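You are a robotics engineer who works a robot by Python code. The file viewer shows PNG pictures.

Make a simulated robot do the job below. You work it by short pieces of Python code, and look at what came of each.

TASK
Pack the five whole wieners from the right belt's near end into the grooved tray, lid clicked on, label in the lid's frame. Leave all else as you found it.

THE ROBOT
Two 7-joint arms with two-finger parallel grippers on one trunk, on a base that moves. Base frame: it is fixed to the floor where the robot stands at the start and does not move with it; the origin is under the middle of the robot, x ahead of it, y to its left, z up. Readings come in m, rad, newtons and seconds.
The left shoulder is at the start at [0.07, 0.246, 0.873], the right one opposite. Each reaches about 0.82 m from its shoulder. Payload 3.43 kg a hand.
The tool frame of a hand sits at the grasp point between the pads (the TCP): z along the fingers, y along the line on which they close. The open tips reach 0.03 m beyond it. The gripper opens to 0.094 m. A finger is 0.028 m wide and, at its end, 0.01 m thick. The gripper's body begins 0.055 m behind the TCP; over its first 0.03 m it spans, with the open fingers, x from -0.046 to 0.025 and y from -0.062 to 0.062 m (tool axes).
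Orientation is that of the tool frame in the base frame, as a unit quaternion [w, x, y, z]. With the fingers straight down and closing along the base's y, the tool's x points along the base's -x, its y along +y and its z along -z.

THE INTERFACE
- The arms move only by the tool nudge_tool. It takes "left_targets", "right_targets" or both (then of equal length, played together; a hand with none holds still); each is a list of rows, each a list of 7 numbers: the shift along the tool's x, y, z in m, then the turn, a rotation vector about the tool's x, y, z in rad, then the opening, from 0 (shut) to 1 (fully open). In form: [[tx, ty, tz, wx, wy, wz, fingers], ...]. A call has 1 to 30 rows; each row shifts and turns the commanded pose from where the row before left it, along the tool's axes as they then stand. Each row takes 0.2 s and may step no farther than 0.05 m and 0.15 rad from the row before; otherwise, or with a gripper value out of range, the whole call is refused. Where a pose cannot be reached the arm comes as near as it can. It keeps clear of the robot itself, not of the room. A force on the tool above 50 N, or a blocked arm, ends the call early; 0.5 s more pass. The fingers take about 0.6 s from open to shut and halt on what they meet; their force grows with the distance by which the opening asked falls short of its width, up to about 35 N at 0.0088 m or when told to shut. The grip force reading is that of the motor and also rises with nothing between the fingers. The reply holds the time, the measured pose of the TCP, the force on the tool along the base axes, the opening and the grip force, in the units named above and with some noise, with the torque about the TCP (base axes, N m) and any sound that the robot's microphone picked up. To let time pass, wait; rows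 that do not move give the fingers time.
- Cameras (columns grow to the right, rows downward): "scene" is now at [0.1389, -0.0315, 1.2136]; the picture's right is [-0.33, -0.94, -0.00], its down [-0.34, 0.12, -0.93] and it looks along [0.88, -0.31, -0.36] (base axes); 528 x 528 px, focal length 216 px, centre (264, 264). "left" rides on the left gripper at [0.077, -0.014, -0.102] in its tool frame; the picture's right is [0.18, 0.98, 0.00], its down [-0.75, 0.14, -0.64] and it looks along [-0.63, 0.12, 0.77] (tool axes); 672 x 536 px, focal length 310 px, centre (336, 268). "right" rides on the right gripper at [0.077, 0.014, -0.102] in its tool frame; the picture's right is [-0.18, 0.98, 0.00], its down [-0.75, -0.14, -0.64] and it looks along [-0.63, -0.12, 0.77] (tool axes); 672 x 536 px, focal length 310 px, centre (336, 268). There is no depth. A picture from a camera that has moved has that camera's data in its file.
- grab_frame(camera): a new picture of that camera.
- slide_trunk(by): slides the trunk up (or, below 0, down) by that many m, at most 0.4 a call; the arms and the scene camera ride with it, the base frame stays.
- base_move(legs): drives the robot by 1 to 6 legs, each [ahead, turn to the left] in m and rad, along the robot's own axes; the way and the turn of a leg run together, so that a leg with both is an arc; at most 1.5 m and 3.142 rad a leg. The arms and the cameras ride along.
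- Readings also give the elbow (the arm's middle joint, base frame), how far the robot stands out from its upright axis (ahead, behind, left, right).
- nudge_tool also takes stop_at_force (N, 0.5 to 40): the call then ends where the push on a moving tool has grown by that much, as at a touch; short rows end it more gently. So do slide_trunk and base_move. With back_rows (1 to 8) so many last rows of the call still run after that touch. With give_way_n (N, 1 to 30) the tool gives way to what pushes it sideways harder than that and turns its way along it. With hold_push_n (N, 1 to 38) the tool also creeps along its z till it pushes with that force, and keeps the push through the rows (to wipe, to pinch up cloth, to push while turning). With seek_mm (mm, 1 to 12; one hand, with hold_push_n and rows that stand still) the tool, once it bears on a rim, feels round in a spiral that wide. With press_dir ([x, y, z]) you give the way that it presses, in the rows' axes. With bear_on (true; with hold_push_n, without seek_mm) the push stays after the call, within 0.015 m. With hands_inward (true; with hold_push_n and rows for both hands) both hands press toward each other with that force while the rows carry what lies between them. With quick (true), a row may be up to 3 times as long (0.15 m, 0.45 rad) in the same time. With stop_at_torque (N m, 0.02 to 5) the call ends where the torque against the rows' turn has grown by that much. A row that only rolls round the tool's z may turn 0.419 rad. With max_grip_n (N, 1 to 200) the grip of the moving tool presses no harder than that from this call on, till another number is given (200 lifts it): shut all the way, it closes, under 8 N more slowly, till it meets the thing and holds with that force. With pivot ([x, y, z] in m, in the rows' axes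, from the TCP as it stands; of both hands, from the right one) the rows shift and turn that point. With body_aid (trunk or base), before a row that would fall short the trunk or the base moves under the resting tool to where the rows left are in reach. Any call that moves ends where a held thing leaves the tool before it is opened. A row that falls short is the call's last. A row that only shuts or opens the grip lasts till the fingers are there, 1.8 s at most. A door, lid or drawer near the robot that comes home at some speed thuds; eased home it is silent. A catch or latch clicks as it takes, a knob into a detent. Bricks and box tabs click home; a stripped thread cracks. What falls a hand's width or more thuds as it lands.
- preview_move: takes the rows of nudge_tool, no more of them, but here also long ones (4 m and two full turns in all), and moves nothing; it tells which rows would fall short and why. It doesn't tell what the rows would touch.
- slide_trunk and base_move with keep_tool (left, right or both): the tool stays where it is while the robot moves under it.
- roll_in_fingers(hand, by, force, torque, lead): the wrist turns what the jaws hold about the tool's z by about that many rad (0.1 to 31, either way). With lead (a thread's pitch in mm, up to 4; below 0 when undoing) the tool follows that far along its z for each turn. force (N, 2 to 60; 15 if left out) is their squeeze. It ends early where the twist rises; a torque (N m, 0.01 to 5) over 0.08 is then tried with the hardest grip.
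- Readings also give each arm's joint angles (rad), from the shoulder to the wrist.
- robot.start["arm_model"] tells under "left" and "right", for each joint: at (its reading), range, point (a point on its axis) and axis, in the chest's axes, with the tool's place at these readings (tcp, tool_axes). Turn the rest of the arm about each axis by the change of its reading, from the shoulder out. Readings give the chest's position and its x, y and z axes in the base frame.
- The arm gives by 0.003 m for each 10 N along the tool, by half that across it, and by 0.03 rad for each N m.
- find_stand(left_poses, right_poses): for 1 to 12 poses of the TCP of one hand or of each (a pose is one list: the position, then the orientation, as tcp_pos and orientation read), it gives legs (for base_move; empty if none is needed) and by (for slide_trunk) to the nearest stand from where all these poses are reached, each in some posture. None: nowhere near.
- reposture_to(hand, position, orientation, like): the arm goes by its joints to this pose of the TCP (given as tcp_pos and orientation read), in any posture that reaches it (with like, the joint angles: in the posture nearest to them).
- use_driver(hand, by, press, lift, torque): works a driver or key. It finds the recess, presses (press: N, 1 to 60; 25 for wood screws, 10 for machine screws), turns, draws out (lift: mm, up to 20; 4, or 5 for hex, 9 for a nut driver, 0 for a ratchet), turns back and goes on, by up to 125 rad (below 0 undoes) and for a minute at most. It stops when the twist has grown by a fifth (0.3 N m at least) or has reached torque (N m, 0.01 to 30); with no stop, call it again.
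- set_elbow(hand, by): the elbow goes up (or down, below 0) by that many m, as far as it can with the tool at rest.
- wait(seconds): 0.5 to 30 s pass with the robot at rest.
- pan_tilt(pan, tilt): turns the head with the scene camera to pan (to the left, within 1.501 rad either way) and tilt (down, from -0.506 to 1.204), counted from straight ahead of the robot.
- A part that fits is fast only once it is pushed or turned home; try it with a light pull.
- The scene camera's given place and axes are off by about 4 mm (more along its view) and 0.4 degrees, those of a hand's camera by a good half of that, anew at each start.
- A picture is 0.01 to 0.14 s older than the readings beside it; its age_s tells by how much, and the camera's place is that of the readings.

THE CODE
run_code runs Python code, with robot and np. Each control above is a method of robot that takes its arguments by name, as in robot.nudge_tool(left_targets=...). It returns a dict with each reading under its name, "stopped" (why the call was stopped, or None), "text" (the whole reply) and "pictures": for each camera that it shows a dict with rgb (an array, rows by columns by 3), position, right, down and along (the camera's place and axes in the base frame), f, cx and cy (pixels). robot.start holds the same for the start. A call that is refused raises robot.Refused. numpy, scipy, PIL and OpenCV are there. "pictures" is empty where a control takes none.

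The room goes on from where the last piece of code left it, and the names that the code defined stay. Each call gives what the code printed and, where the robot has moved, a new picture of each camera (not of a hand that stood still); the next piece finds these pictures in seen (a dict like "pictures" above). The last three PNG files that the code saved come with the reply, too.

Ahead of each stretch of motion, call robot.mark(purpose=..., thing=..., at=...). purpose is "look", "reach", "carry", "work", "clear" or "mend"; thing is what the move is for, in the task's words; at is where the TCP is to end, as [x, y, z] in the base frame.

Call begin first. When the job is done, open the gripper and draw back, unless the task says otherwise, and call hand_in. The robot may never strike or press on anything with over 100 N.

Request:
begin()

```text
The code runs in /workdir/runs/start0.
t: 0.0
left_tcp_pos: [0.424, -0.0023, 1.1047]
left_orientation: [0.001, 0.0, 1.0, 0.0]
left_wrist_force: [0.4, 0.7, -0.1]
left_torque: [0.0, 0.04, 0.0]
left_gripper_width: 0.0941
left_grip_force: 0.1
left_joint angles: [2.786, -0.199, 0.651, 0.733, 1.059, -2.677, 1.773]
left_elbow: [0.1899, 0.1714, 1.1285]
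right_tcp_pos: [0.4043, -0.3834, 1.1058]
right_orientation: [0.0, 0.0, 1.0, 0.0]
right_wrist_force: [0.4, -0.5, 0.5]
right_torque: [0.01, -0.02, -0.02]
right_gripper_width: 0.0941
right_grip_force: 0.1
right_joint angles: [2.96, -0.14, -0.672, 1.154, 1.208, -2.484, 0.401]
right_elbow: [0.146, -0.2244, 1.1536]
trunk travel left (down, up): [-0.453, 0.387]
robot x, y, heading: [-0.0002, 0.0016, 0.002]
stands out: [0.477, 0.272, 0.31, 0.445]
chest position: [-0.0007, 0.0002, 0.8732]
chest axes: [[1.0, 0.0, -0.0001], [0.0, 1.0, 0.0001], [0.0001, -0.0001, 1.0]]
head pan, tilt: [-0.34, 0.365]
at 0 s; pictures: scene, right, left
```

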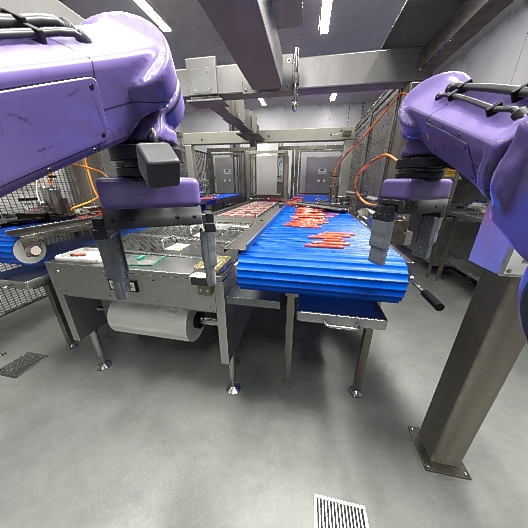

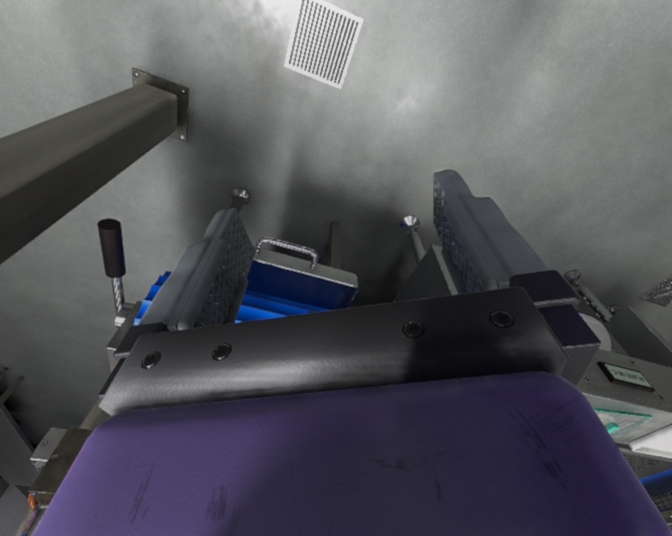

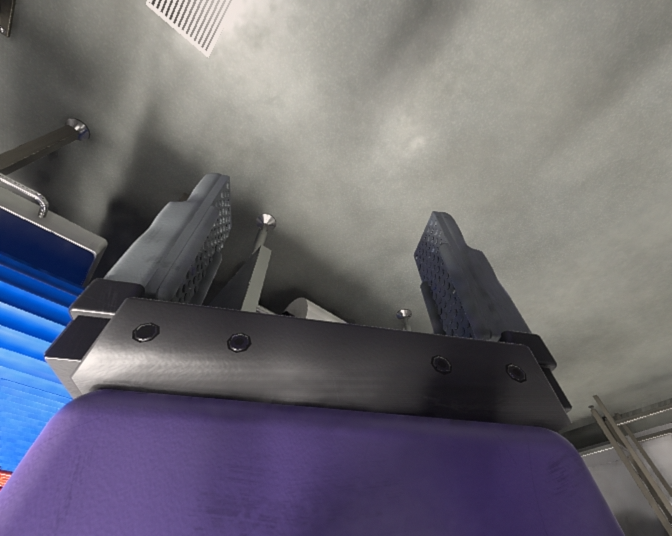

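```python
from PIL import Image
import json
print(robot.start.keys())
print(robot.start['arm_model'])
p=robot.start['pictures']['scene']
print({k:v for k,v in p.items() if k!='rgb'})
def crop(pic,box,s,name):
    im=Image.fromarray(np.asarray(pic['rgb']).astype(np.uint8)).crop(box)
    im=im.resize((int(im.width*s),int(im.height*s)),Image.BICUBIC); im.save(name)
crop(p,(0,170,264,330),4,'a.png')
crop(p,(220,170,460,330),4,'b.png')
```

```text
dict_keys(['stopped', 'text', 't', 'left_tcp_pos', 'left_orientation', 'left_wrist_force', 'left_torque', 'left_gripper_width', 'left_grip_force', 'left_joint angles', 'left_elbow', 'right_tcp_pos', 'right_orientation', 'right_wrist_force', 'right_torque', 'right_gripper_width', 'right_grip_force', 'right_joint angles', 'right_elbow', 'trunk travel left (down, up)', 'robot x, y, heading', 'stands out', 'chest position', 'chest axes', 'head pan, tilt', 'pictures', 'arm_model'])
{'left': {'at': [2.78502, -0.19967, 0.65118, 0.73391, 1.05907, -2.67751, 1.7736], 'range': [[-1.15192, 2.96706], [-0.40143, 2.56563], [-2.56563, 2.56563], [0.03491, 2.51327], [-2.86234, 2.86234], [-2.86234, 2.86234], [-3.00197, 3.00197]], 'point': [[0.0699, 0.1772, 0.0001], [0.0699, 0.2464, 0.0], [0.0996, 0.2292, 0.0798], [0.1898, 0.1714, 0.2544], [0.2587, 0.1222, 0.3263], [0.4236, -0.0018, 0.422], [0.4236, -0.0018, 0.367]], 'axis': [[0.0, -1.0, 0.0001], [-0.9372, 0.0, 0.3489], [-0.342, 0.1982, -0.9186], [0.623, 0.7796, -0.0637], [-0.7251, 0.5451, -0.4208], [-0.8484, 0.1748, 0.4997], [-0.0005, 0.0003, 1.0]], 'slides': [False, False, False, False, False, False, False], 'tcp': [0.4237, -0.0018, 0.232], 'tool_axes': [[-1.0, 0.0003, -0.0005], [0.0003, 1.0, -0.0003], [0.0005, -0.0003, -1.0]]}, 'right': {'at': [2.96008, -0.13963, -0.6723, 1.15366, 1.20812, -2.48413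, 0.40125], 'range': [[-1.15192, 2.96706], [-0.40143, 2.56563], [-2.56563, 2.56563], [0.03491, 2.51327], [-2.86234, 2.86234], [-2.86234, 2.86234], [-3.00197, 3.00197]], 'point': [[0.0699, -0.177, 0.0001], [0.0699, -0.2462, 0.0001], [0.0854, -0.2341, 0.0847], [0.1449, -0.2241, 0.2805], [0.2249, -0.2673, 0.3443], [0.4046, -0.3827, 0.4225], [0.4046, -0.3827, 0.3675]], 'axis': [[0.0, -1.0, 0.0001], [0.9836, 0.0, -0.1804], [0.1787, 0.1393, 0.974], [0.593, 0.7747, -0.2195], [0.7902, -0.5074, 0.3436], [0.3384, -0.7972, -0.5], [0.0002, -0.0002, -1.0]], 'slides': [False, False, False, False, False, False, False], 'tcp': [0.4047, -0.3827, 0.2325], 'tool_axes': [[-1.0, -0.0001, -0.0002], [-0.0001, 1.0, -0.0002], [0.0002, -0.0002, -1.0]]}}
{'position': array([ 0.1389, -0.0315,  1.2136]), 'right': array([-3.331e-01, -9.429e-01, -1.000e-04]), 'down': array([-0.337 ,  0.1191, -0.9339]), 'along': array([ 0.8806, -0.311 , -0.3575]), 'f': 216.5, 'cx': 264.0, 'cy': 264.0, 'age_s': 0.051}
at 0 s; pictures: a.png, b.png
```

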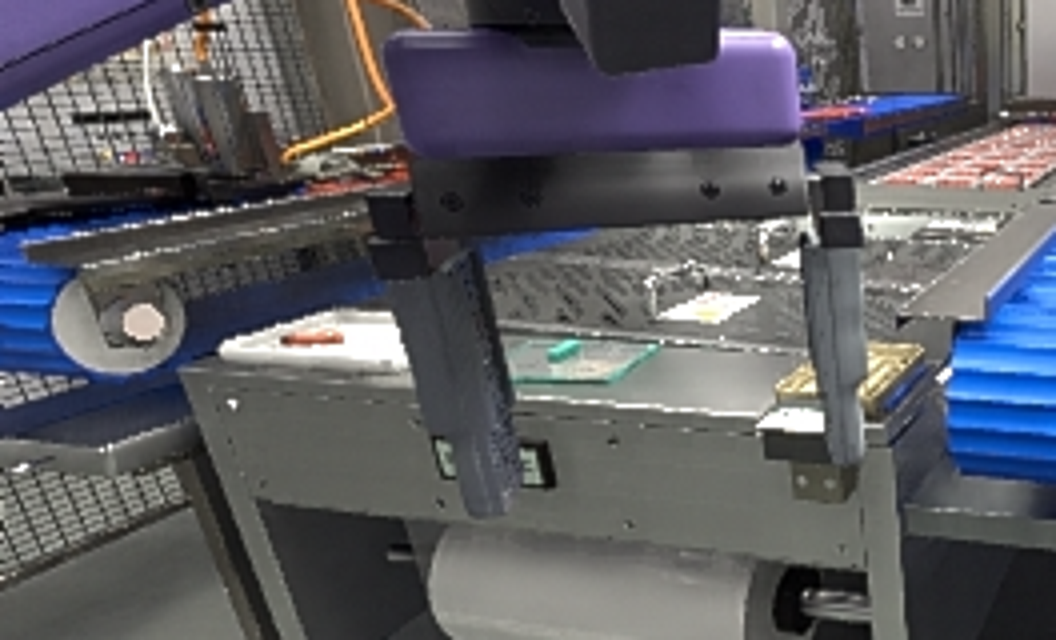

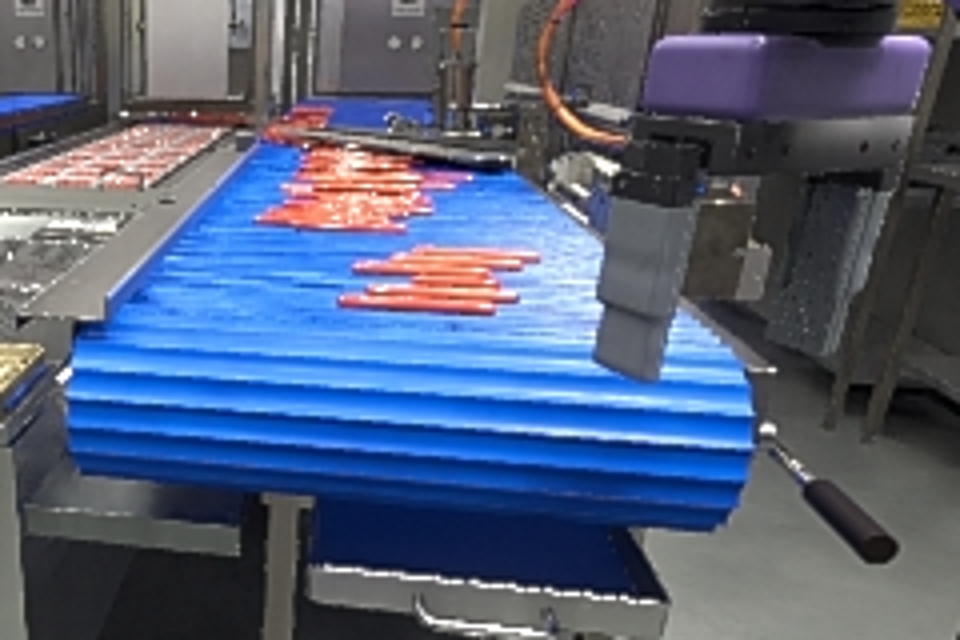

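```python
def ray(pic,u,v):
    d=np.array(pic['along'])+np.array(pic['right'])*(u-pic['cx'])/pic['f']+np.array(pic['down'])*(v-pic['cy'])/pic['f']
    return np.array(pic['position']),d/np.linalg.norm(d)
def onz(pic,u,v,z):
    o,d=ray(pic,u,v); return o+d*(z-o[2])/d[2]
def proj(pic,P):
    d=np.array(P)-np.array(pic['position'])
    z=d@np.array(pic['along'])
    return np.array([pic['cx']+pic['f']*(d@np.array(pic['right']))/z,pic['cy']+pic['f']*(d@np.array(pic['down']))/z])
def tri(obs):
    A=np.zeros((3,3));b=np.zeros(3)
    for pic,u,v in obs:
        o,d=ray(pic,u,v);M=np.eye(3)-np.outer(d,d);A+=M;b+=M@o
    P=np.linalg.solve(A,b)
    return P,[np.round(proj(pic,P)-[u,v],1) for pic,u,v in obs]
np.set_printoptions(precision=4,suppress=True)
S0=robot.start['pictures']['scene'];R0=robot.start['pictures']['right'];L0=robot.start['pictures']['left']
for n,(u,v) in dict(legR=(233,391),legL=(104,367),beltleg=(356,394),beltleg2=(287,381),post1=(408,427),post2=(425,470),post3=(471,478),lb=(73,346)).items():
    print(n,onz(S0,u,v,0))
print(tri([(S0,233,391),(R0,410,221),(L0,266,220)]))
print('handle end',tri([(S0,440,307),(R0,109,223)]))
print('drawer corner',tri([(S0,297,312),(R0,357,287),(L0,97,254)]))
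print('display',tri([(S0,123,285),(R0,627,375)]))
for z in (0.85,0.9,0.95,1.0):
    print(z,[onz(S0,u,v,z)[:2] for u,v in [(46,262),(221,277),(238,256),(407,266),(324,246)]])
```

```text
legR [ 1.1183 -0.1738  0.    ]
legL [1.6018 0.6383 0.    ]
beltleg [ 0.8482 -0.8775  0.    ]
beltleg2 [ 1.0722 -0.5196  0.    ]
post1 [ 0.6027 -1.0023  0.    ]
post2 [ 0.443  -0.9069  0.    ]
post3 [ 0.3559 -1.0689  0.    ]
lb [1.9254 0.9343 0.    ]
(array([ 1.0969, -0.1799,  0.0289]), [array([ 1.5, -0.7]), array([0.2, 1. ]), array([ 2.2, -1. ])])
handle end (array([ 0.4745, -0.6812,  0.8785]), [array([-0.3, -0.1]), array([-0.7, -0.4])])
drawer corner (array([ 0.7938, -0.4073,  0.7218]), [array([0.9, 0.3]), array([0.9, 2. ]), array([ 1.5, -1.1])])
display (array([1.2739, 0.3031, 0.7291]), [array([0.5, 1.3]), array([1.8, 2.3])])
0.85 [array([1.4099, 0.6329]), array([ 0.9535, -0.134 ]), array([ 1.1893, -0.2591]), array([ 0.7917, -0.9576]), array([ 1.1994, -0.7879])]
0.9 [array([1.2351, 0.5416]), array([ 0.8415, -0.1199]), array([ 1.0449, -0.2278]), array([ 0.7019, -0.8302]), array([ 1.0535, -0.6839])]
0.95 [array([1.0603, 0.4502]), array([ 0.7295, -0.1058]), array([ 0.9004, -0.1965]), array([ 0.6122, -0.7029]), array([ 0.9077, -0.5798])]
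1.0 [array([0.8855, 0.3588]), array([ 0.6174, -0.0917]), array([ 0.756 , -0.1652]), array([ 0.5224, -0.5755]), array([ 0.7619, -0.4758])]
at 0 s; pictures: none, as the robot has not moved
```

```python
robot.mark(purpose="look",thing="wieners on the right belt and the grooved tray",at=[0.404,-0.383,1.405])
r=robot.slide_trunk(by=0.30)
print(r['text'])
S1=robot.grab_frame(camera='scene')['pictures']['scene']
crop(S1,(20,230,264,390),4,'a.png')
crop(S1,(220,220,460,400),4,'b.png')
```

```text
t: 4.2
left_tcp_pos: [0.424, -0.0025, 1.4048]
left_orientation: [0.001, 0.0, 1.0, 0.0]
left_wrist_force: [-0.6, -0.1, 0.2]
left_torque: [-0.03, 0.0, -0.03]
left_gripper_width: 0.0941
left_grip_force: 0.0
left_joint angles: [2.782, -0.199, 0.654, 0.73, 1.059, -2.681, 1.778]
left_elbow: [0.1889, 0.1722, 1.4266]
right_tcp_pos: [0.4053, -0.3824, 1.4051]
right_orientation: [-0.001, 0.0, 1.0, 0.0]
right_wrist_force: [0.0, 0.1, 0.0]
right_torque: [0.0, -0.01, -0.05]
right_gripper_width: 0.0941
right_grip_force: 0.1
right_joint angles: [2.96, -0.14, -0.67, 1.155, 1.206, -2.484, 0.401]
right_elbow: [0.1448, -0.226, 1.4533]
trunk travel left (down, up): [-0.753, 0.087]
robot x, y, heading: [-0.0002, 0.0016, 0.002]
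stands out: [0.477, 0.272, 0.31, 0.445]
chest position: [0.0004, -0.0002, 1.1726]
chest axes: [[1.0, 0.0, -0.0004], [0.0, 1.0, 0.0002], [0.0004, -0.0002, 1.0]]
head pan, tilt: [-0.34, 0.365]
at 4 s; pictures: scene, right, left, a.png, b.png
```

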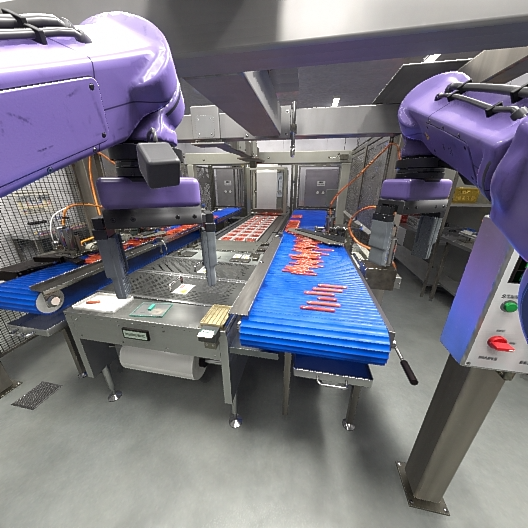

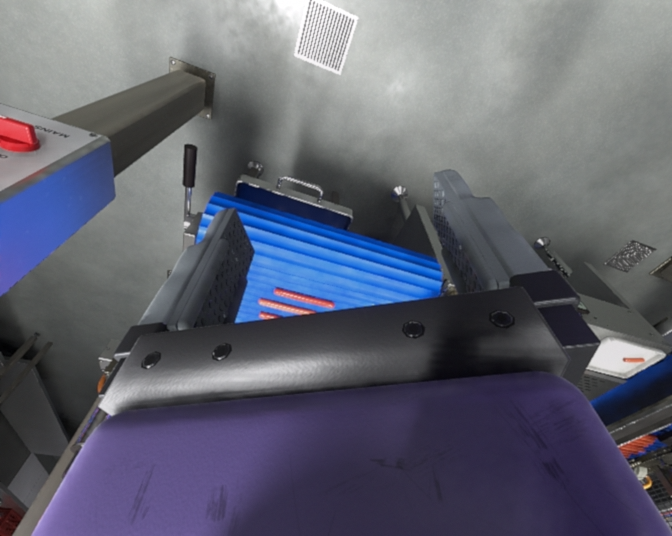

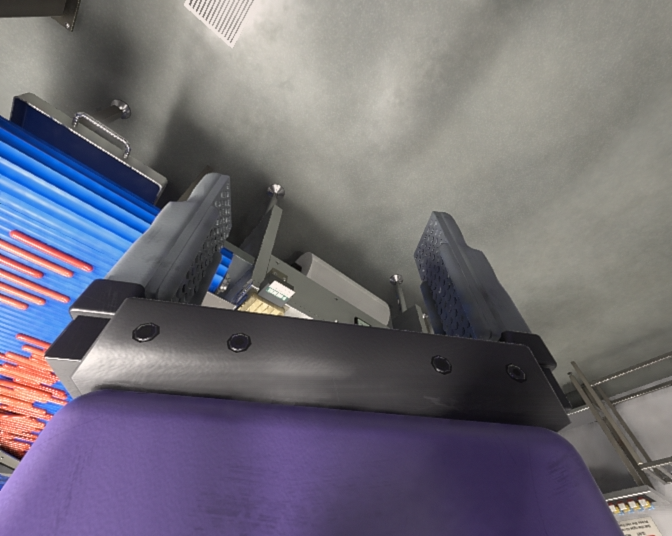

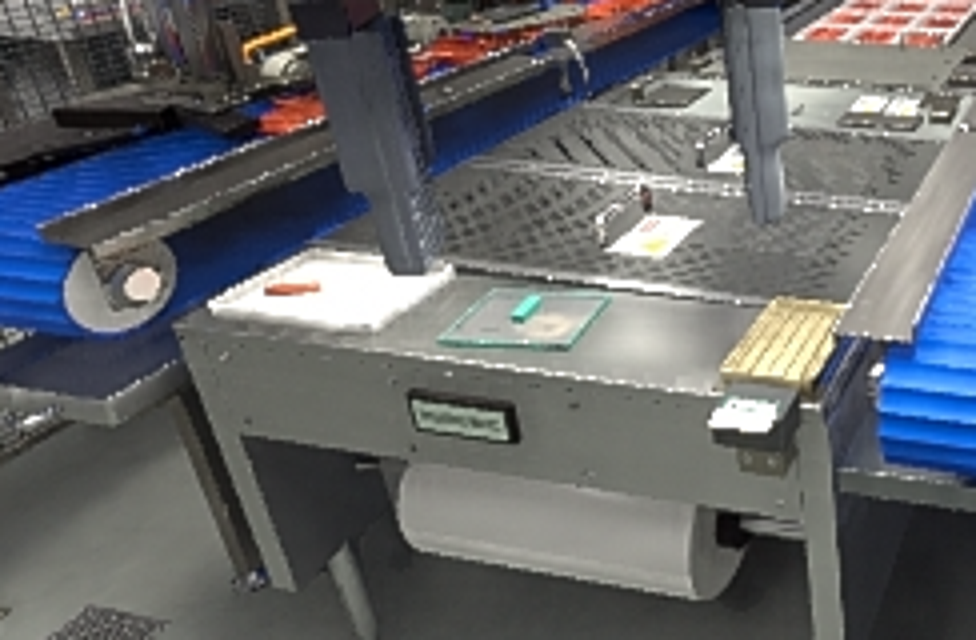

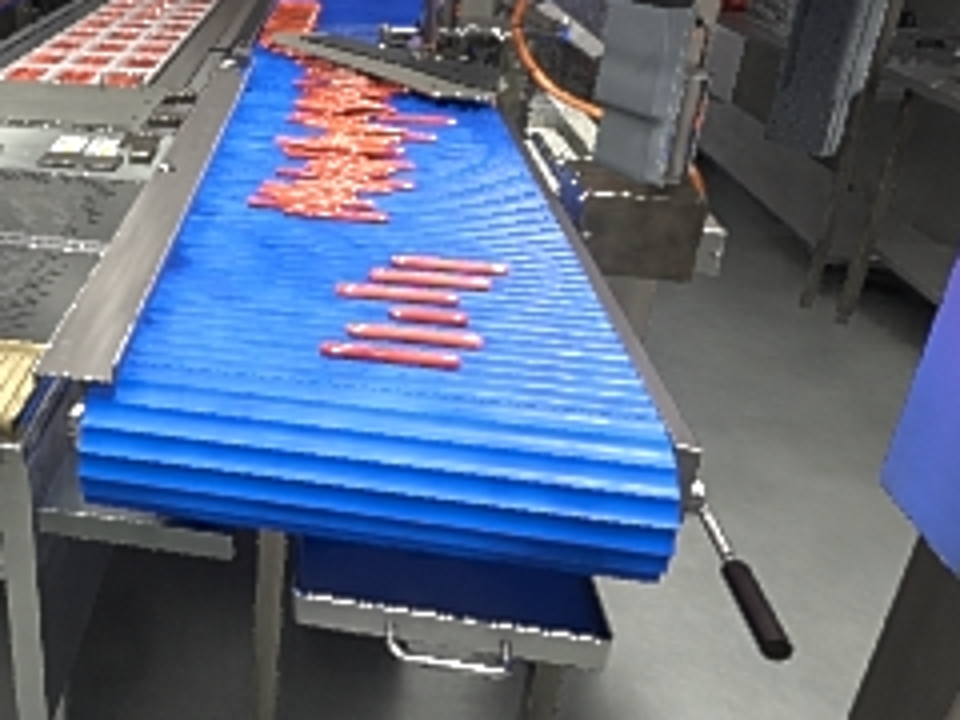

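```python
R1=seen['right'];L1=seen['left']
def a0(x,y):return (S0,x/4,170+y/4)
def b0(x,y):return (S0,220+x/4,170+y/4)
def a1(x,y):return (S1,20+x/4,230+y/4)
def b1(x,y):return (S1,220+x/4,220+y/4)
T={}
T['w1L']=tri([b0(338,301),b1(321,349),(R1,335,305),(L1,92,269)])
T['w1R']=tri([b0(496,309),b1(460,362),(R1,274,291),(L1,10,233)])
T['w6R']=tri([b0(540,258),b1(509,269)])
T['w4L']=tri([b0(352,267),b1(336,290)])
T['lidFR']=tri([a0(610,381),a1(570,347)])
T['lidBR']=tri([a0(660,345),a1(611,296)])
T['knob']=tri([a0(563,350),a1(526,307)])
T['trayFL']=tri([a0(777,383),a1(722,371)])
T['trayBR']=tri([a0(922,346),a1(848,305)])
T['tabL']=tri([a0(180,368),a1(174,324)])
T['tabR']=tri([a0(885,427),a1(822,405)])
T['label']=tri([a1(745,413),(L1,281,291)])
T['beltL']=tri([b0(68,395),b1(80,432)])
T['beltR']=tri([b0(752,445),b1(680,500)])
T['railL']=tri([b0(20,315),b1(38,374)])
T['railR']=tri([b0(105,320),b1(112,380)])
T['handle']=tri([b0(880,549),b1(775,650),(R0,109,223),(R1,190,146)])
T['box']=tri([(S1,462,365),(R1,110,139)])
T['box2']=tri([(S1,441,340),(R1,114,200)])
T['hook']=tri([(S0,295,110),(S1,294,152)])
th=-0.54
def M(P):
    return np.array([P[0]*np.cos(th)+P[1]*np.sin(th),-P[0]*np.sin(th)+P[1]*np.cos(th),P[2]])
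for k,(P,e) in T.items(): print(k,P,M(P),e)
crop(L1,(220,250,330,330),8,'a.png')
crop(S1,(0,0,528,200),2,'b.png')
crop(S0,(0,0,528,200),2,'c.png')
```

```text
w1L [ 0.8933 -0.4757  0.9685] [1.0108 0.0512 0.9685] [array([ 0.3, -0.3]), array([0.1, 0.5]), array([0.1, 1.1]), array([ 0.9, -0.5])]
w1R [ 0.8197 -0.6124  0.967 ] [ 1.0179 -0.1038  0.967 ] [array([ 0. , -0.3]), array([0.2, 0.4]), array([-0. ,  1.3]), array([ 1.1, -0.9])]
w6R [ 1.0051 -0.8294  0.9598] [ 1.2885 -0.1946  0.9598] [array([0.2, 0. ]), array([-0.2, -0. ])]
w4L [ 1.0213 -0.5659  0.966 ] [1.167  0.0397 0.966 ] [array([0.1, 0. ]), array([-0.1,  0. ])]
lidFR [1.2596 0.1559 0.8264] [1.0002 0.7813 0.8264] [array([-0.1,  0. ]), array([ 0.1, -0. ])]
lidBR [1.3729 0.1066 0.8309] [1.1227 0.7973 0.8309] [array([-0.3,  0. ]), array([ 0.2, -0. ])]
knob [1.3659 0.2204 0.8395] [1.0582 0.8913 0.8395] [array([ 0.1, -0. ]), array([-0.1,  0. ])]
trayFL [ 1.0797 -0.0357  0.8651] [0.9444 0.5245 0.8651] [array([-0.4,  0.1]), array([ 0.4, -0.1])]
trayBR [ 1.2046 -0.2186  0.8468] [1.1456 0.4318 0.8468] [array([-0.8,  0. ]), array([ 0.7, -0. ])]
tabL [1.5248 0.6978 0.8175] [0.9491 1.3825 0.8175] [array([-0.2,  0. ]), array([ 0.2, -0.1])]
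tabR [ 1.0461 -0.147   0.8097] [0.9729 0.4118 0.8097] [array([0., 0.]), array([-0.,  0.])]
label [ 0.9864 -0.0557  0.8685] [0.8746 0.4594 0.8685] [array([ 0.7, -0.3]), array([ 1.1, -0.1])]
beltL [ 0.9681 -0.2049  0.8709] [0.9357 0.322  0.8709] [array([0.1, 0. ]), array([-0.1,  0. ])]
beltR [ 0.6515 -0.7806  0.8646] [ 0.9601 -0.3345  0.8646] [array([-0.7, -0.1]), array([0.6, 0.2])]
railL [ 0.9619 -0.1595  0.9646] [0.907  0.3577 0.9646] [array([0.1, 0. ]), array([-0.1,  0. ])]
railR [ 0.9276 -0.2358  0.9616] [0.9168 0.2747 0.9616] [array([-0.1,  0. ]), array([0.1, 0. ])]
handle [ 0.4822 -0.6948  0.8695] [ 0.7708 -0.348   0.8695] [array([-0.8,  0.2]), array([0.1, 0.7]), array([-2.3,  2.7]), array([ 0., -1.])]
box [ 0.4146 -0.7512  0.9996] [ 0.7418 -0.4312  0.9996] [array([-2.5, -0.7]), array([-3.8, -2.6])]
box2 [ 0.5135 -0.8156  0.9947] [ 0.8598 -0.4355  0.9947] [array([-1.7, -0.5]), array([-2.6, -1.7])]
hook [ 1.9855 -0.949   1.7423] [2.1909 0.2069 1.7423] [array([ 0.4, -0. ]), array([-0.4,  0. ])]
at 4 s; pictures: a.png, b.png, c.png
```

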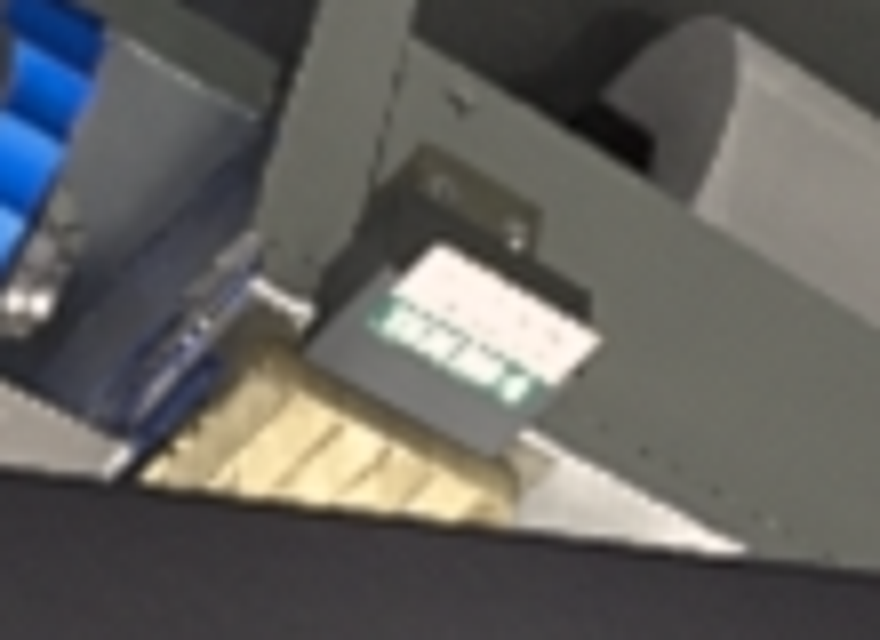

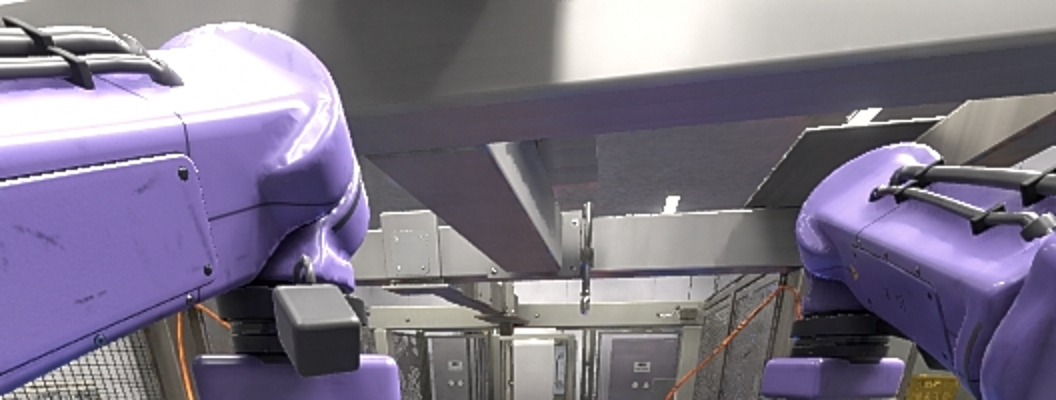

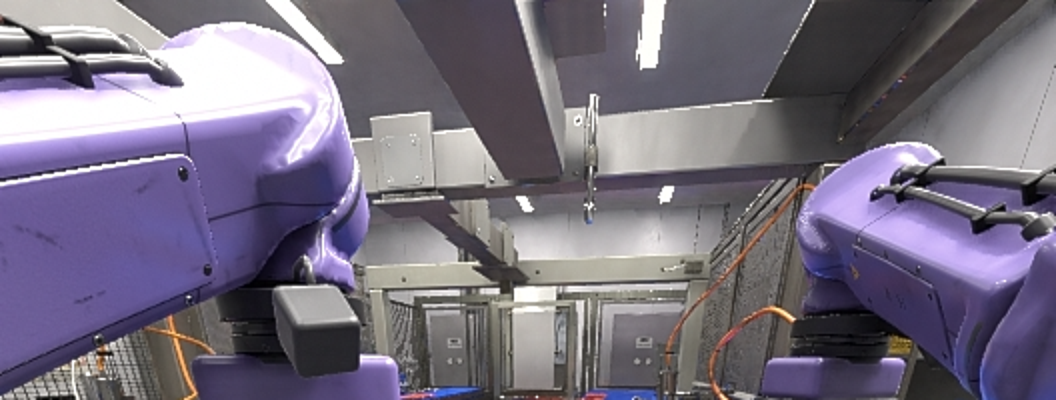

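```python
for o in ([(S0,250,90.5),(S1,253.5,136.5)],[(S0,281,88.5),(S1,280,134)]):
    P,e=tri(o);print(P,M(P),e)
zb=P[2]
for u,v in [(243,73),(182,78),(400,57),(520,47),(270,50),(520,19)]:
    P=onz(S1,u,v,zb);print(M(P))
print(onz(S1,118,11,1.65),onz(S1,118,11,1.67))
from scipy.spatial.transform import Rotation as Rot
def Bf(m):
    return np.array([m[0]*np.cos(th)-m[1]*np.sin(th),m[0]*np.sin(th)+m[1]*np.cos(th),m[2]])
def q2R(q): return Rot.from_quat([q[1],q[2],q[3],q[0]]).as_matrix()
def R2q(R):
    x,y,z,w=Rot.from_matrix(R).as_quat();return [float(w),float(x),float(y),float(z)]
Rd=np.diag([-1.,1,-1])
def Rz(a): return Rot.from_rotvec([0,0,a]).as_matrix()
def pose(P,R): return [float(v) for v in P]+R2q(R)
for yaw in (np.pi/2,-np.pi/2):
    ps=[pose(Bf([1.01,-0.03,0.97]),Rz(th+yaw)@Rd),pose(Bf([1.28,-0.115,0.97]),Rz(th+yaw)@Rd),pose(Bf([1.05,0.5,0.85]),Rz(th)@Rd)]
    print(robot.find_stand(right_poses=ps)['text'])
    print(robot.find_stand(right_poses=ps,left_poses=[pose(Bf([1.06,0.89,0.85]),Rz(th)@Rd),pose(Bf([1.05,0.48,0.87]),Rz(th)@Rd)])['text'])
```

```text
[ 2.015  -0.5953  1.841 ] [2.0343 0.5254 1.841 ] [array([ 1.4, -0.1]), array([-1.3,  0.1])]
[ 1.9812 -0.8185  1.8664] [2.1202 0.3166 1.8664] [array([0., 0.]), array([-0.,  0.])]
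[1.0488 0.3049 1.8664]
[1.0421 0.5356 1.8664]
[ 1.0436 -0.1942  1.8664]
[ 1.0532 -0.5062  1.8664]
[0.9274 0.1876 1.8664]
[ 0.9176 -0.4064  1.8664]
[0.4187 0.0029 1.65  ] [0.4596 0.0079 1.67  ]
legs: [[0.0, -0.218], [0.6915, 0.0], [0.0, 0.218]]
by: -0.2
legs: [[0.825, 0.0]]
by: 0.0
legs: [[0.0, -0.218], [0.6915, 0.0], [0.0, 0.218]]
by: -0.2
legs: [[0.825, 0.0]]
by: 0.0
at 4 s; pictures: scene
```

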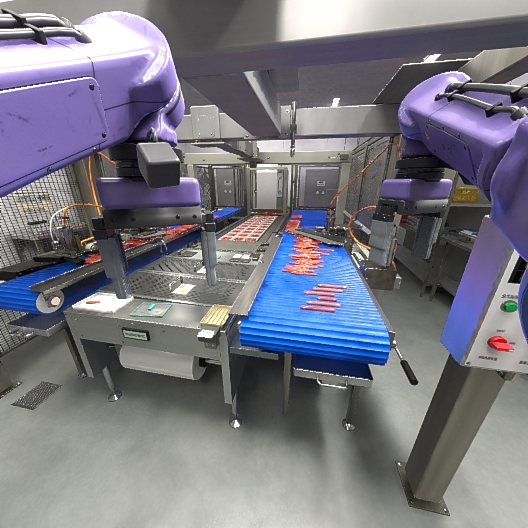

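```python
robot.mark(purpose="reach",thing="wieners on the right belt's near end",at=[float(v) for v in Bf([1.087,0.02,1.405])])
r=robot.base_move(legs=[[0.25,0.0],[0.415,-0.29]])
print(r['text'])
robot.mark(purpose="look",thing="wieners, grooved tray, lid and label",at=[float(v) for v in r['right_tcp_pos']])
r=robot.pan_tilt(pan=-0.15,tilt=0.95)
print(r['head pan, tilt'])
```

```text
t: 9.0
left_tcp_pos: [1.0729, -0.1789, 1.4049]
left_orientation: [0.001, 0.14, 0.99, 0.0]
left_wrist_force: [-0.9, -0.3, 0.5]
left_torque: [-0.02, 0.02, 0.01]
left_gripper_width: 0.0941
left_grip_force: 0.0
left_joint angles: [2.782, -0.199, 0.654, 0.73, 1.059, -2.683, 1.78]
left_elbow: [0.8959, 0.0504, 1.4287]
right_tcp_pos: [0.9488, -0.5394, 1.4064]
right_orientation: [0.0, 0.14, 0.99, 0.0]
right_wrist_force: [0.5, -0.3, 0.2]
right_torque: [-0.02, 0.02, 0.01]
right_gripper_width: 0.0941
right_grip_force: 0.1
right_joint angles: [2.96, -0.136, -0.668, 1.15, 1.206, -2.485, 0.405]
right_elbow: [0.7407, -0.3158, 1.4538]
trunk travel left (down, up): [-0.753, 0.087]
robot x, y, heading: [0.6682, -0.0576, -0.281]
stands out: [0.476, 0.272, 0.31, 0.445]
chest position: [0.6674, -0.0588, 1.1734]
chest axes: [[0.9609, -0.2769, 0.0005], [0.2769, 0.9609, 0.0], [-0.0005, 0.0001, 1.0]]
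head pan, tilt: [-0.34, 0.365]
[-0.15, 0.951]
at 10 s; pictures: scene, right, left
```

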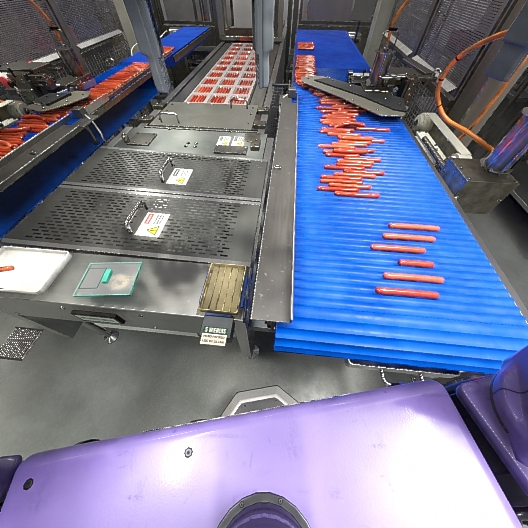

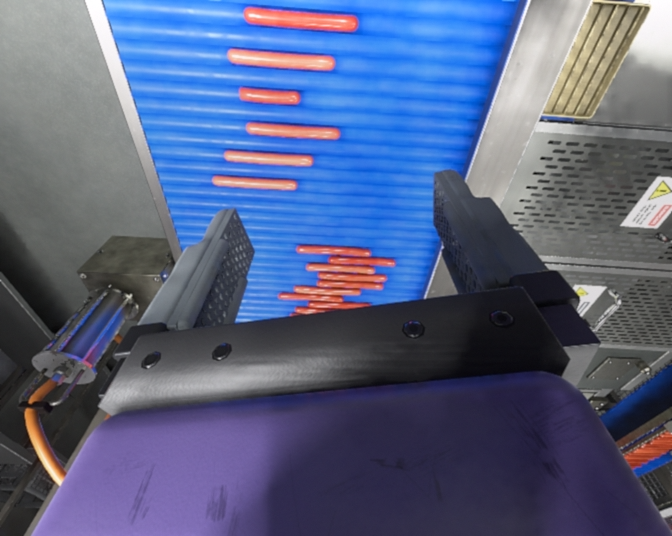

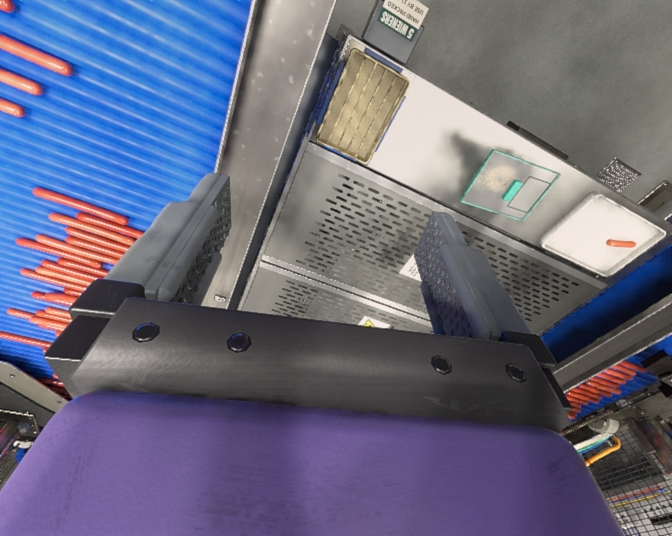

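```python
def grab(cam,n=4):
    ps=[robot.grab_frame(camera=cam)['pictures'][cam] for i in range(n)]
    p=dict(ps[-1]);p['rgb']=np.mean([np.asarray(q['rgb'],float) for q in ps],0).round().astype(np.uint8)
    for k in ('position','right','down','along'): p[k]=np.mean([q[k] for q in ps],0)
    return p
S2=grab('scene');R2=grab('right');L2=grab('left')
crop(S2,(60,245,300,355),6,'a.png')
crop(L2,(300,0,460,180),6,'b.png')
crop(L2,(440,130,580,240),8,'c.png')
```

```text
at 10 s; pictures: a.png, b.png, c.png
```

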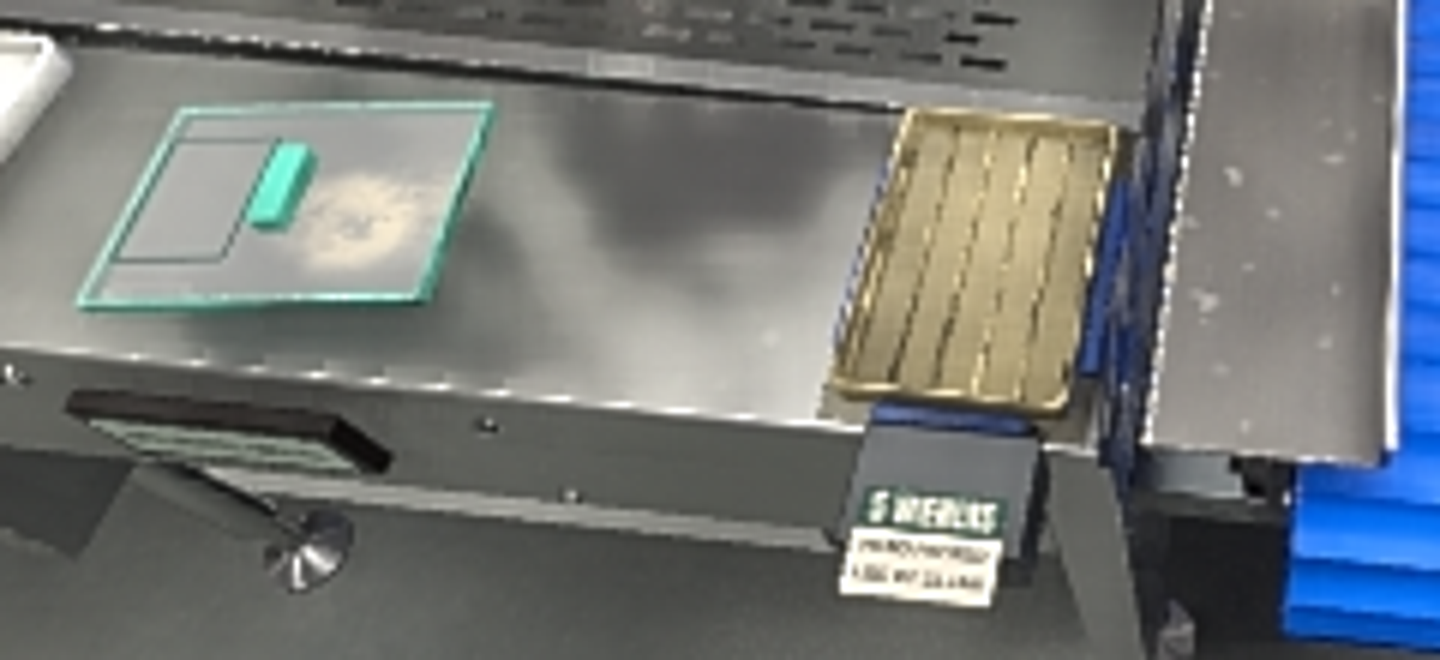

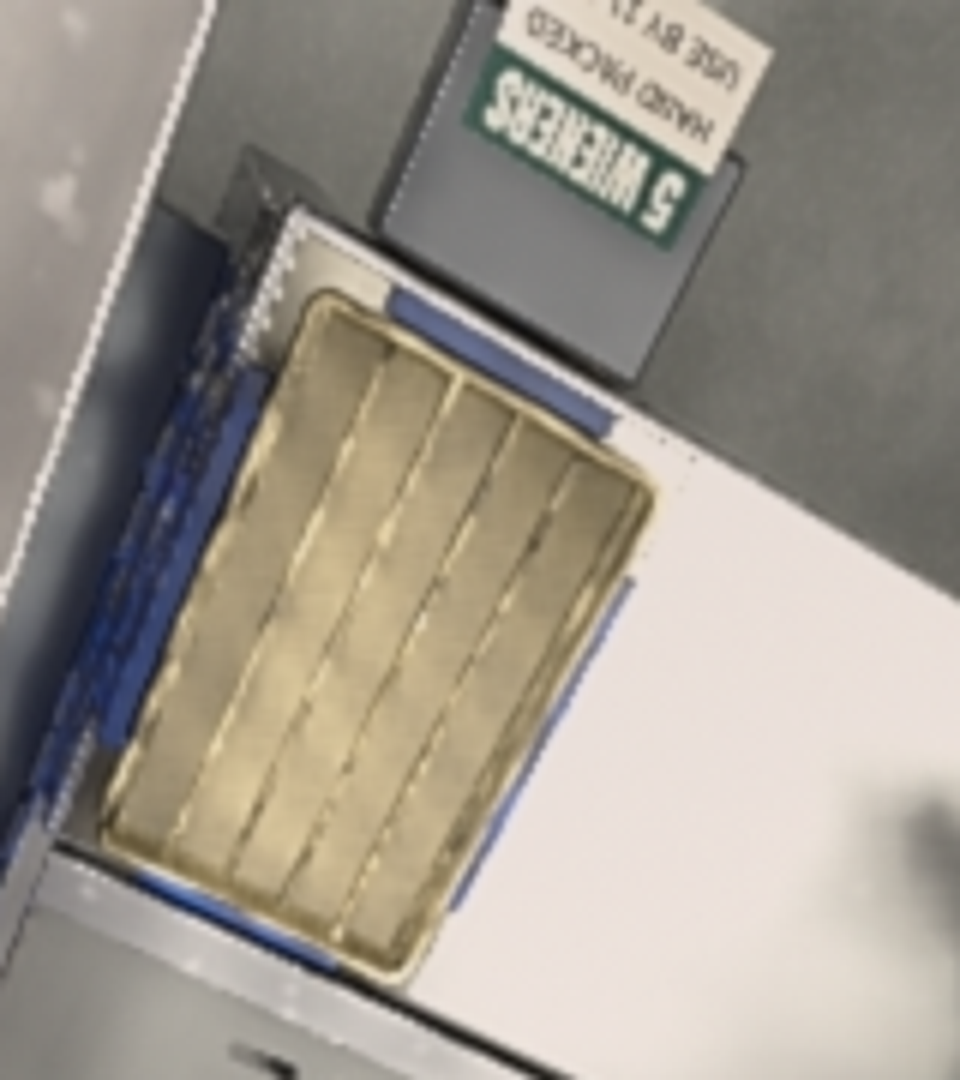

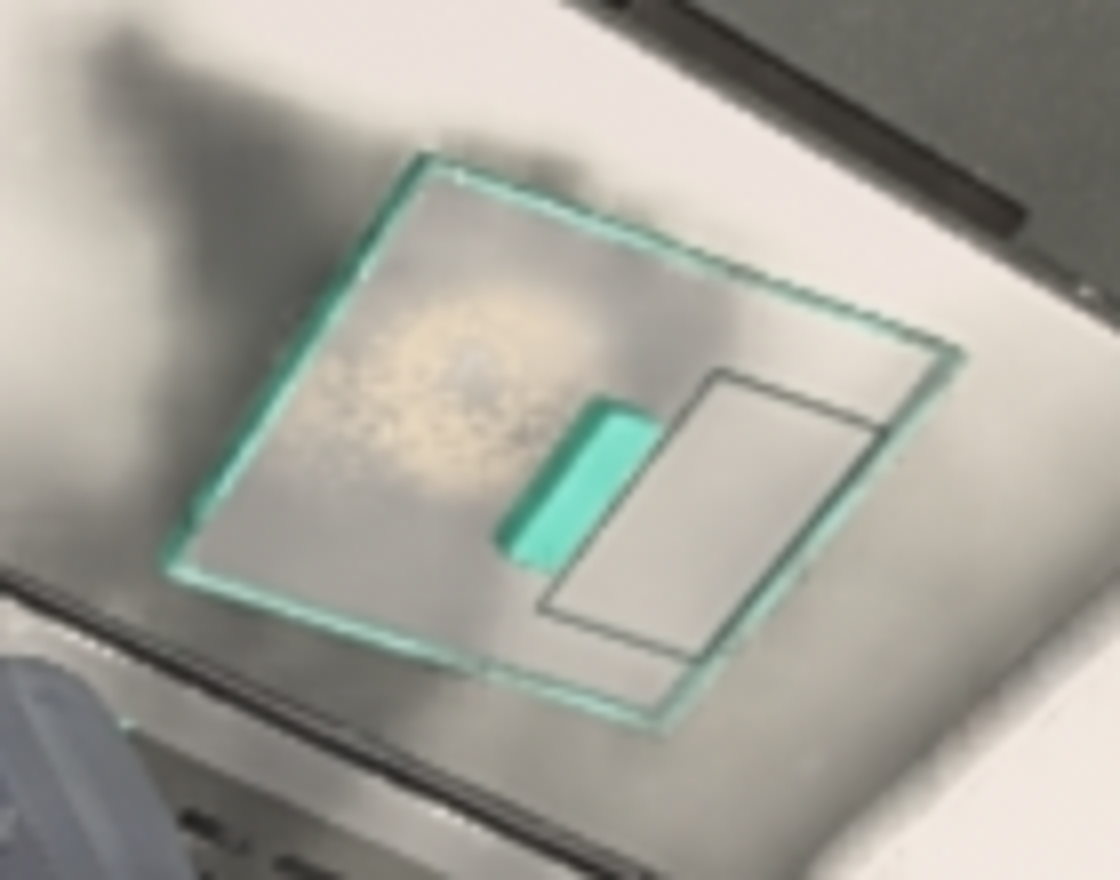

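```python
def sa(x,y):return (S2,60+x/6,245+y/6)
def lb(x,y):return (L2,300+x/6,y/6)
def lc(x,y):return (L2,440+x/8,130+y/8)
T={}
T['trayNR']=tri([sa(1068,409),lb(317,285),(R2,591.5,0.5)])
T['trayNL']=tri([sa(830,387),lb(662,480),(R2,650,5)])
T['trayFR']=tri([sa(1118,122),lb(96,843),(R2,542,115)])
T['trayFL']=tri([sa(910,109),lb(405,990),(R2,592,120)])
T['lidNR']=tri([sa(422,296),lc(428,152)])
T['lidNL']=tri([sa(77,303),lc(966,352)])
T['lidFR']=tri([sa(492,102),lc(170,572)])
T['lidFL']=tri([sa(181,108),lc(662,735)])
T['frNR']=tri([sa(222,259),lc(718,371)])
T['frNL']=tri([sa(114,261),lc(886,431)])
T['frFR']=tri([sa(281,139),lc(539,608)])
T['frFL']=tri([sa(178,141),lc(697,661)])
T['knobtop']=tri([sa(276,183),lc(586,491)])
T['labNL']=tri([sa(839,594),lb(775,50)])
T['labFL']=tri([sa(864,488),lb(670,252)])
T['labFR']=tri([sa(1006,500),lb(462,124)])
T['dispFL']=tri([sa(868,423),lb(634,385)])
T['dispFR']=tri([sa(1037,437),lb(378,230)])
T['tabcorner']=tri([sa(1100,452),lb(300,208)])
for k,(P,e) in T.items(): print(k,P,M(P),e)
crop(R2,(190,0,390,200),5,'a.png')
crop(S2,(360,210,460,310),10,'b.png')
crop(R2,(520,0,672,140),7,'c.png')
```

```text
trayNR [ 1.0492 -0.1433  0.8589] [0.9736 0.4165 0.8589] [array([ 0.3, -2. ]), array([ 3.1, -1.6]), array([-2.6, -1.2])]
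trayNL [ 1.1124 -0.0391  0.8358] [0.9742 0.5384 0.8358] [array([1.8, 0.5]), array([ 2.4, -0.6]), array([0.5, 2.4])]
trayFR [ 1.1926 -0.2277  0.8678] [1.1399 0.4179 0.8678] [array([ 0. , -1.3]), array([ 1.8, -1.5]), array([-1.7, -0.1])]
trayFL [ 1.2638 -0.1256  0.8426] [1.1485 0.542  0.8426] [array([ 0.8, -0.1]), array([ 1.5, -0.8]), array([-0.2,  1.2])]
lidNR [1.2635 0.15   0.8279] [1.0066 0.7783 0.8279] [array([1.7, 0. ]), array([2.3, 0.4])]
lidNL [1.3379 0.3198 0.8257] [0.9831 0.9621 0.8257] [array([2.6, 0.1]), array([3.2, 0.6])]
lidFR [1.3862 0.1008 0.826 ] [1.1371 0.7992 0.826 ] [array([1.3, 0.1]), array([1.8, 0.4])]
lidFL [1.466  0.2737 0.8188] [1.1167 0.9885 0.8188] [array([2.1, 0.2]), array([2.6, 0.7])]
frNR [1.338  0.2509 0.8229] [1.0186 0.9031 0.8229] [array([2. , 0.1]), array([2.5, 0.5])]
frNL [1.362  0.3059 0.8226] [1.011  0.9627 0.8226] [array([2. , 0.1]), array([2.5, 0.5])]
frFR [1.4109 0.2176 0.8246] [1.0983 0.9121 0.8246] [array([1.7, 0.1]), array([2.1, 0.5])]
frFL [1.4362 0.2735 0.8229] [1.0912 0.973  0.8229] [array([2. , 0.2]), array([2.4, 0.6])]
knobtop [1.3634 0.2127 0.8406] [1.06   0.8834 0.8406] [array([1.9, 0.1]), array([2.4, 0.5])]
labNL [ 1.0125 -0.0144  0.8333] [0.8759 0.5082 0.8333] [array([ 1.2, -0.2]), array([1.9, 0.3])]
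labFL [ 1.0558 -0.0402  0.836 ] [0.9262 0.5083 0.836 ] [array([ 1.5, -0.2]), array([2.4, 0.4])]
labFR [ 1.0204 -0.1012  0.8378] [0.9273 0.4379 0.8378] [array([ 1.3, -0.2]), array([2.2, 0.4])]
dispFL [ 1.0875 -0.0503  0.8369] [0.9586 0.516  0.8369] [array([ 1.1, -0.1]), array([1.8, 0.3])]
dispFR [ 1.0419 -0.1259  0.8435] [0.9584 0.4277 0.8435] [array([ 1.3, -0.2]), array([2.3, 0.4])]
tabcorner [ 1.0357 -0.1503  0.8101] [0.9656 0.4035 0.8101] [array([ 0.1, -0. ]), array([ 0.2, -0. ])]
at 10 s; pictures: a.png, b.png, c.png
```

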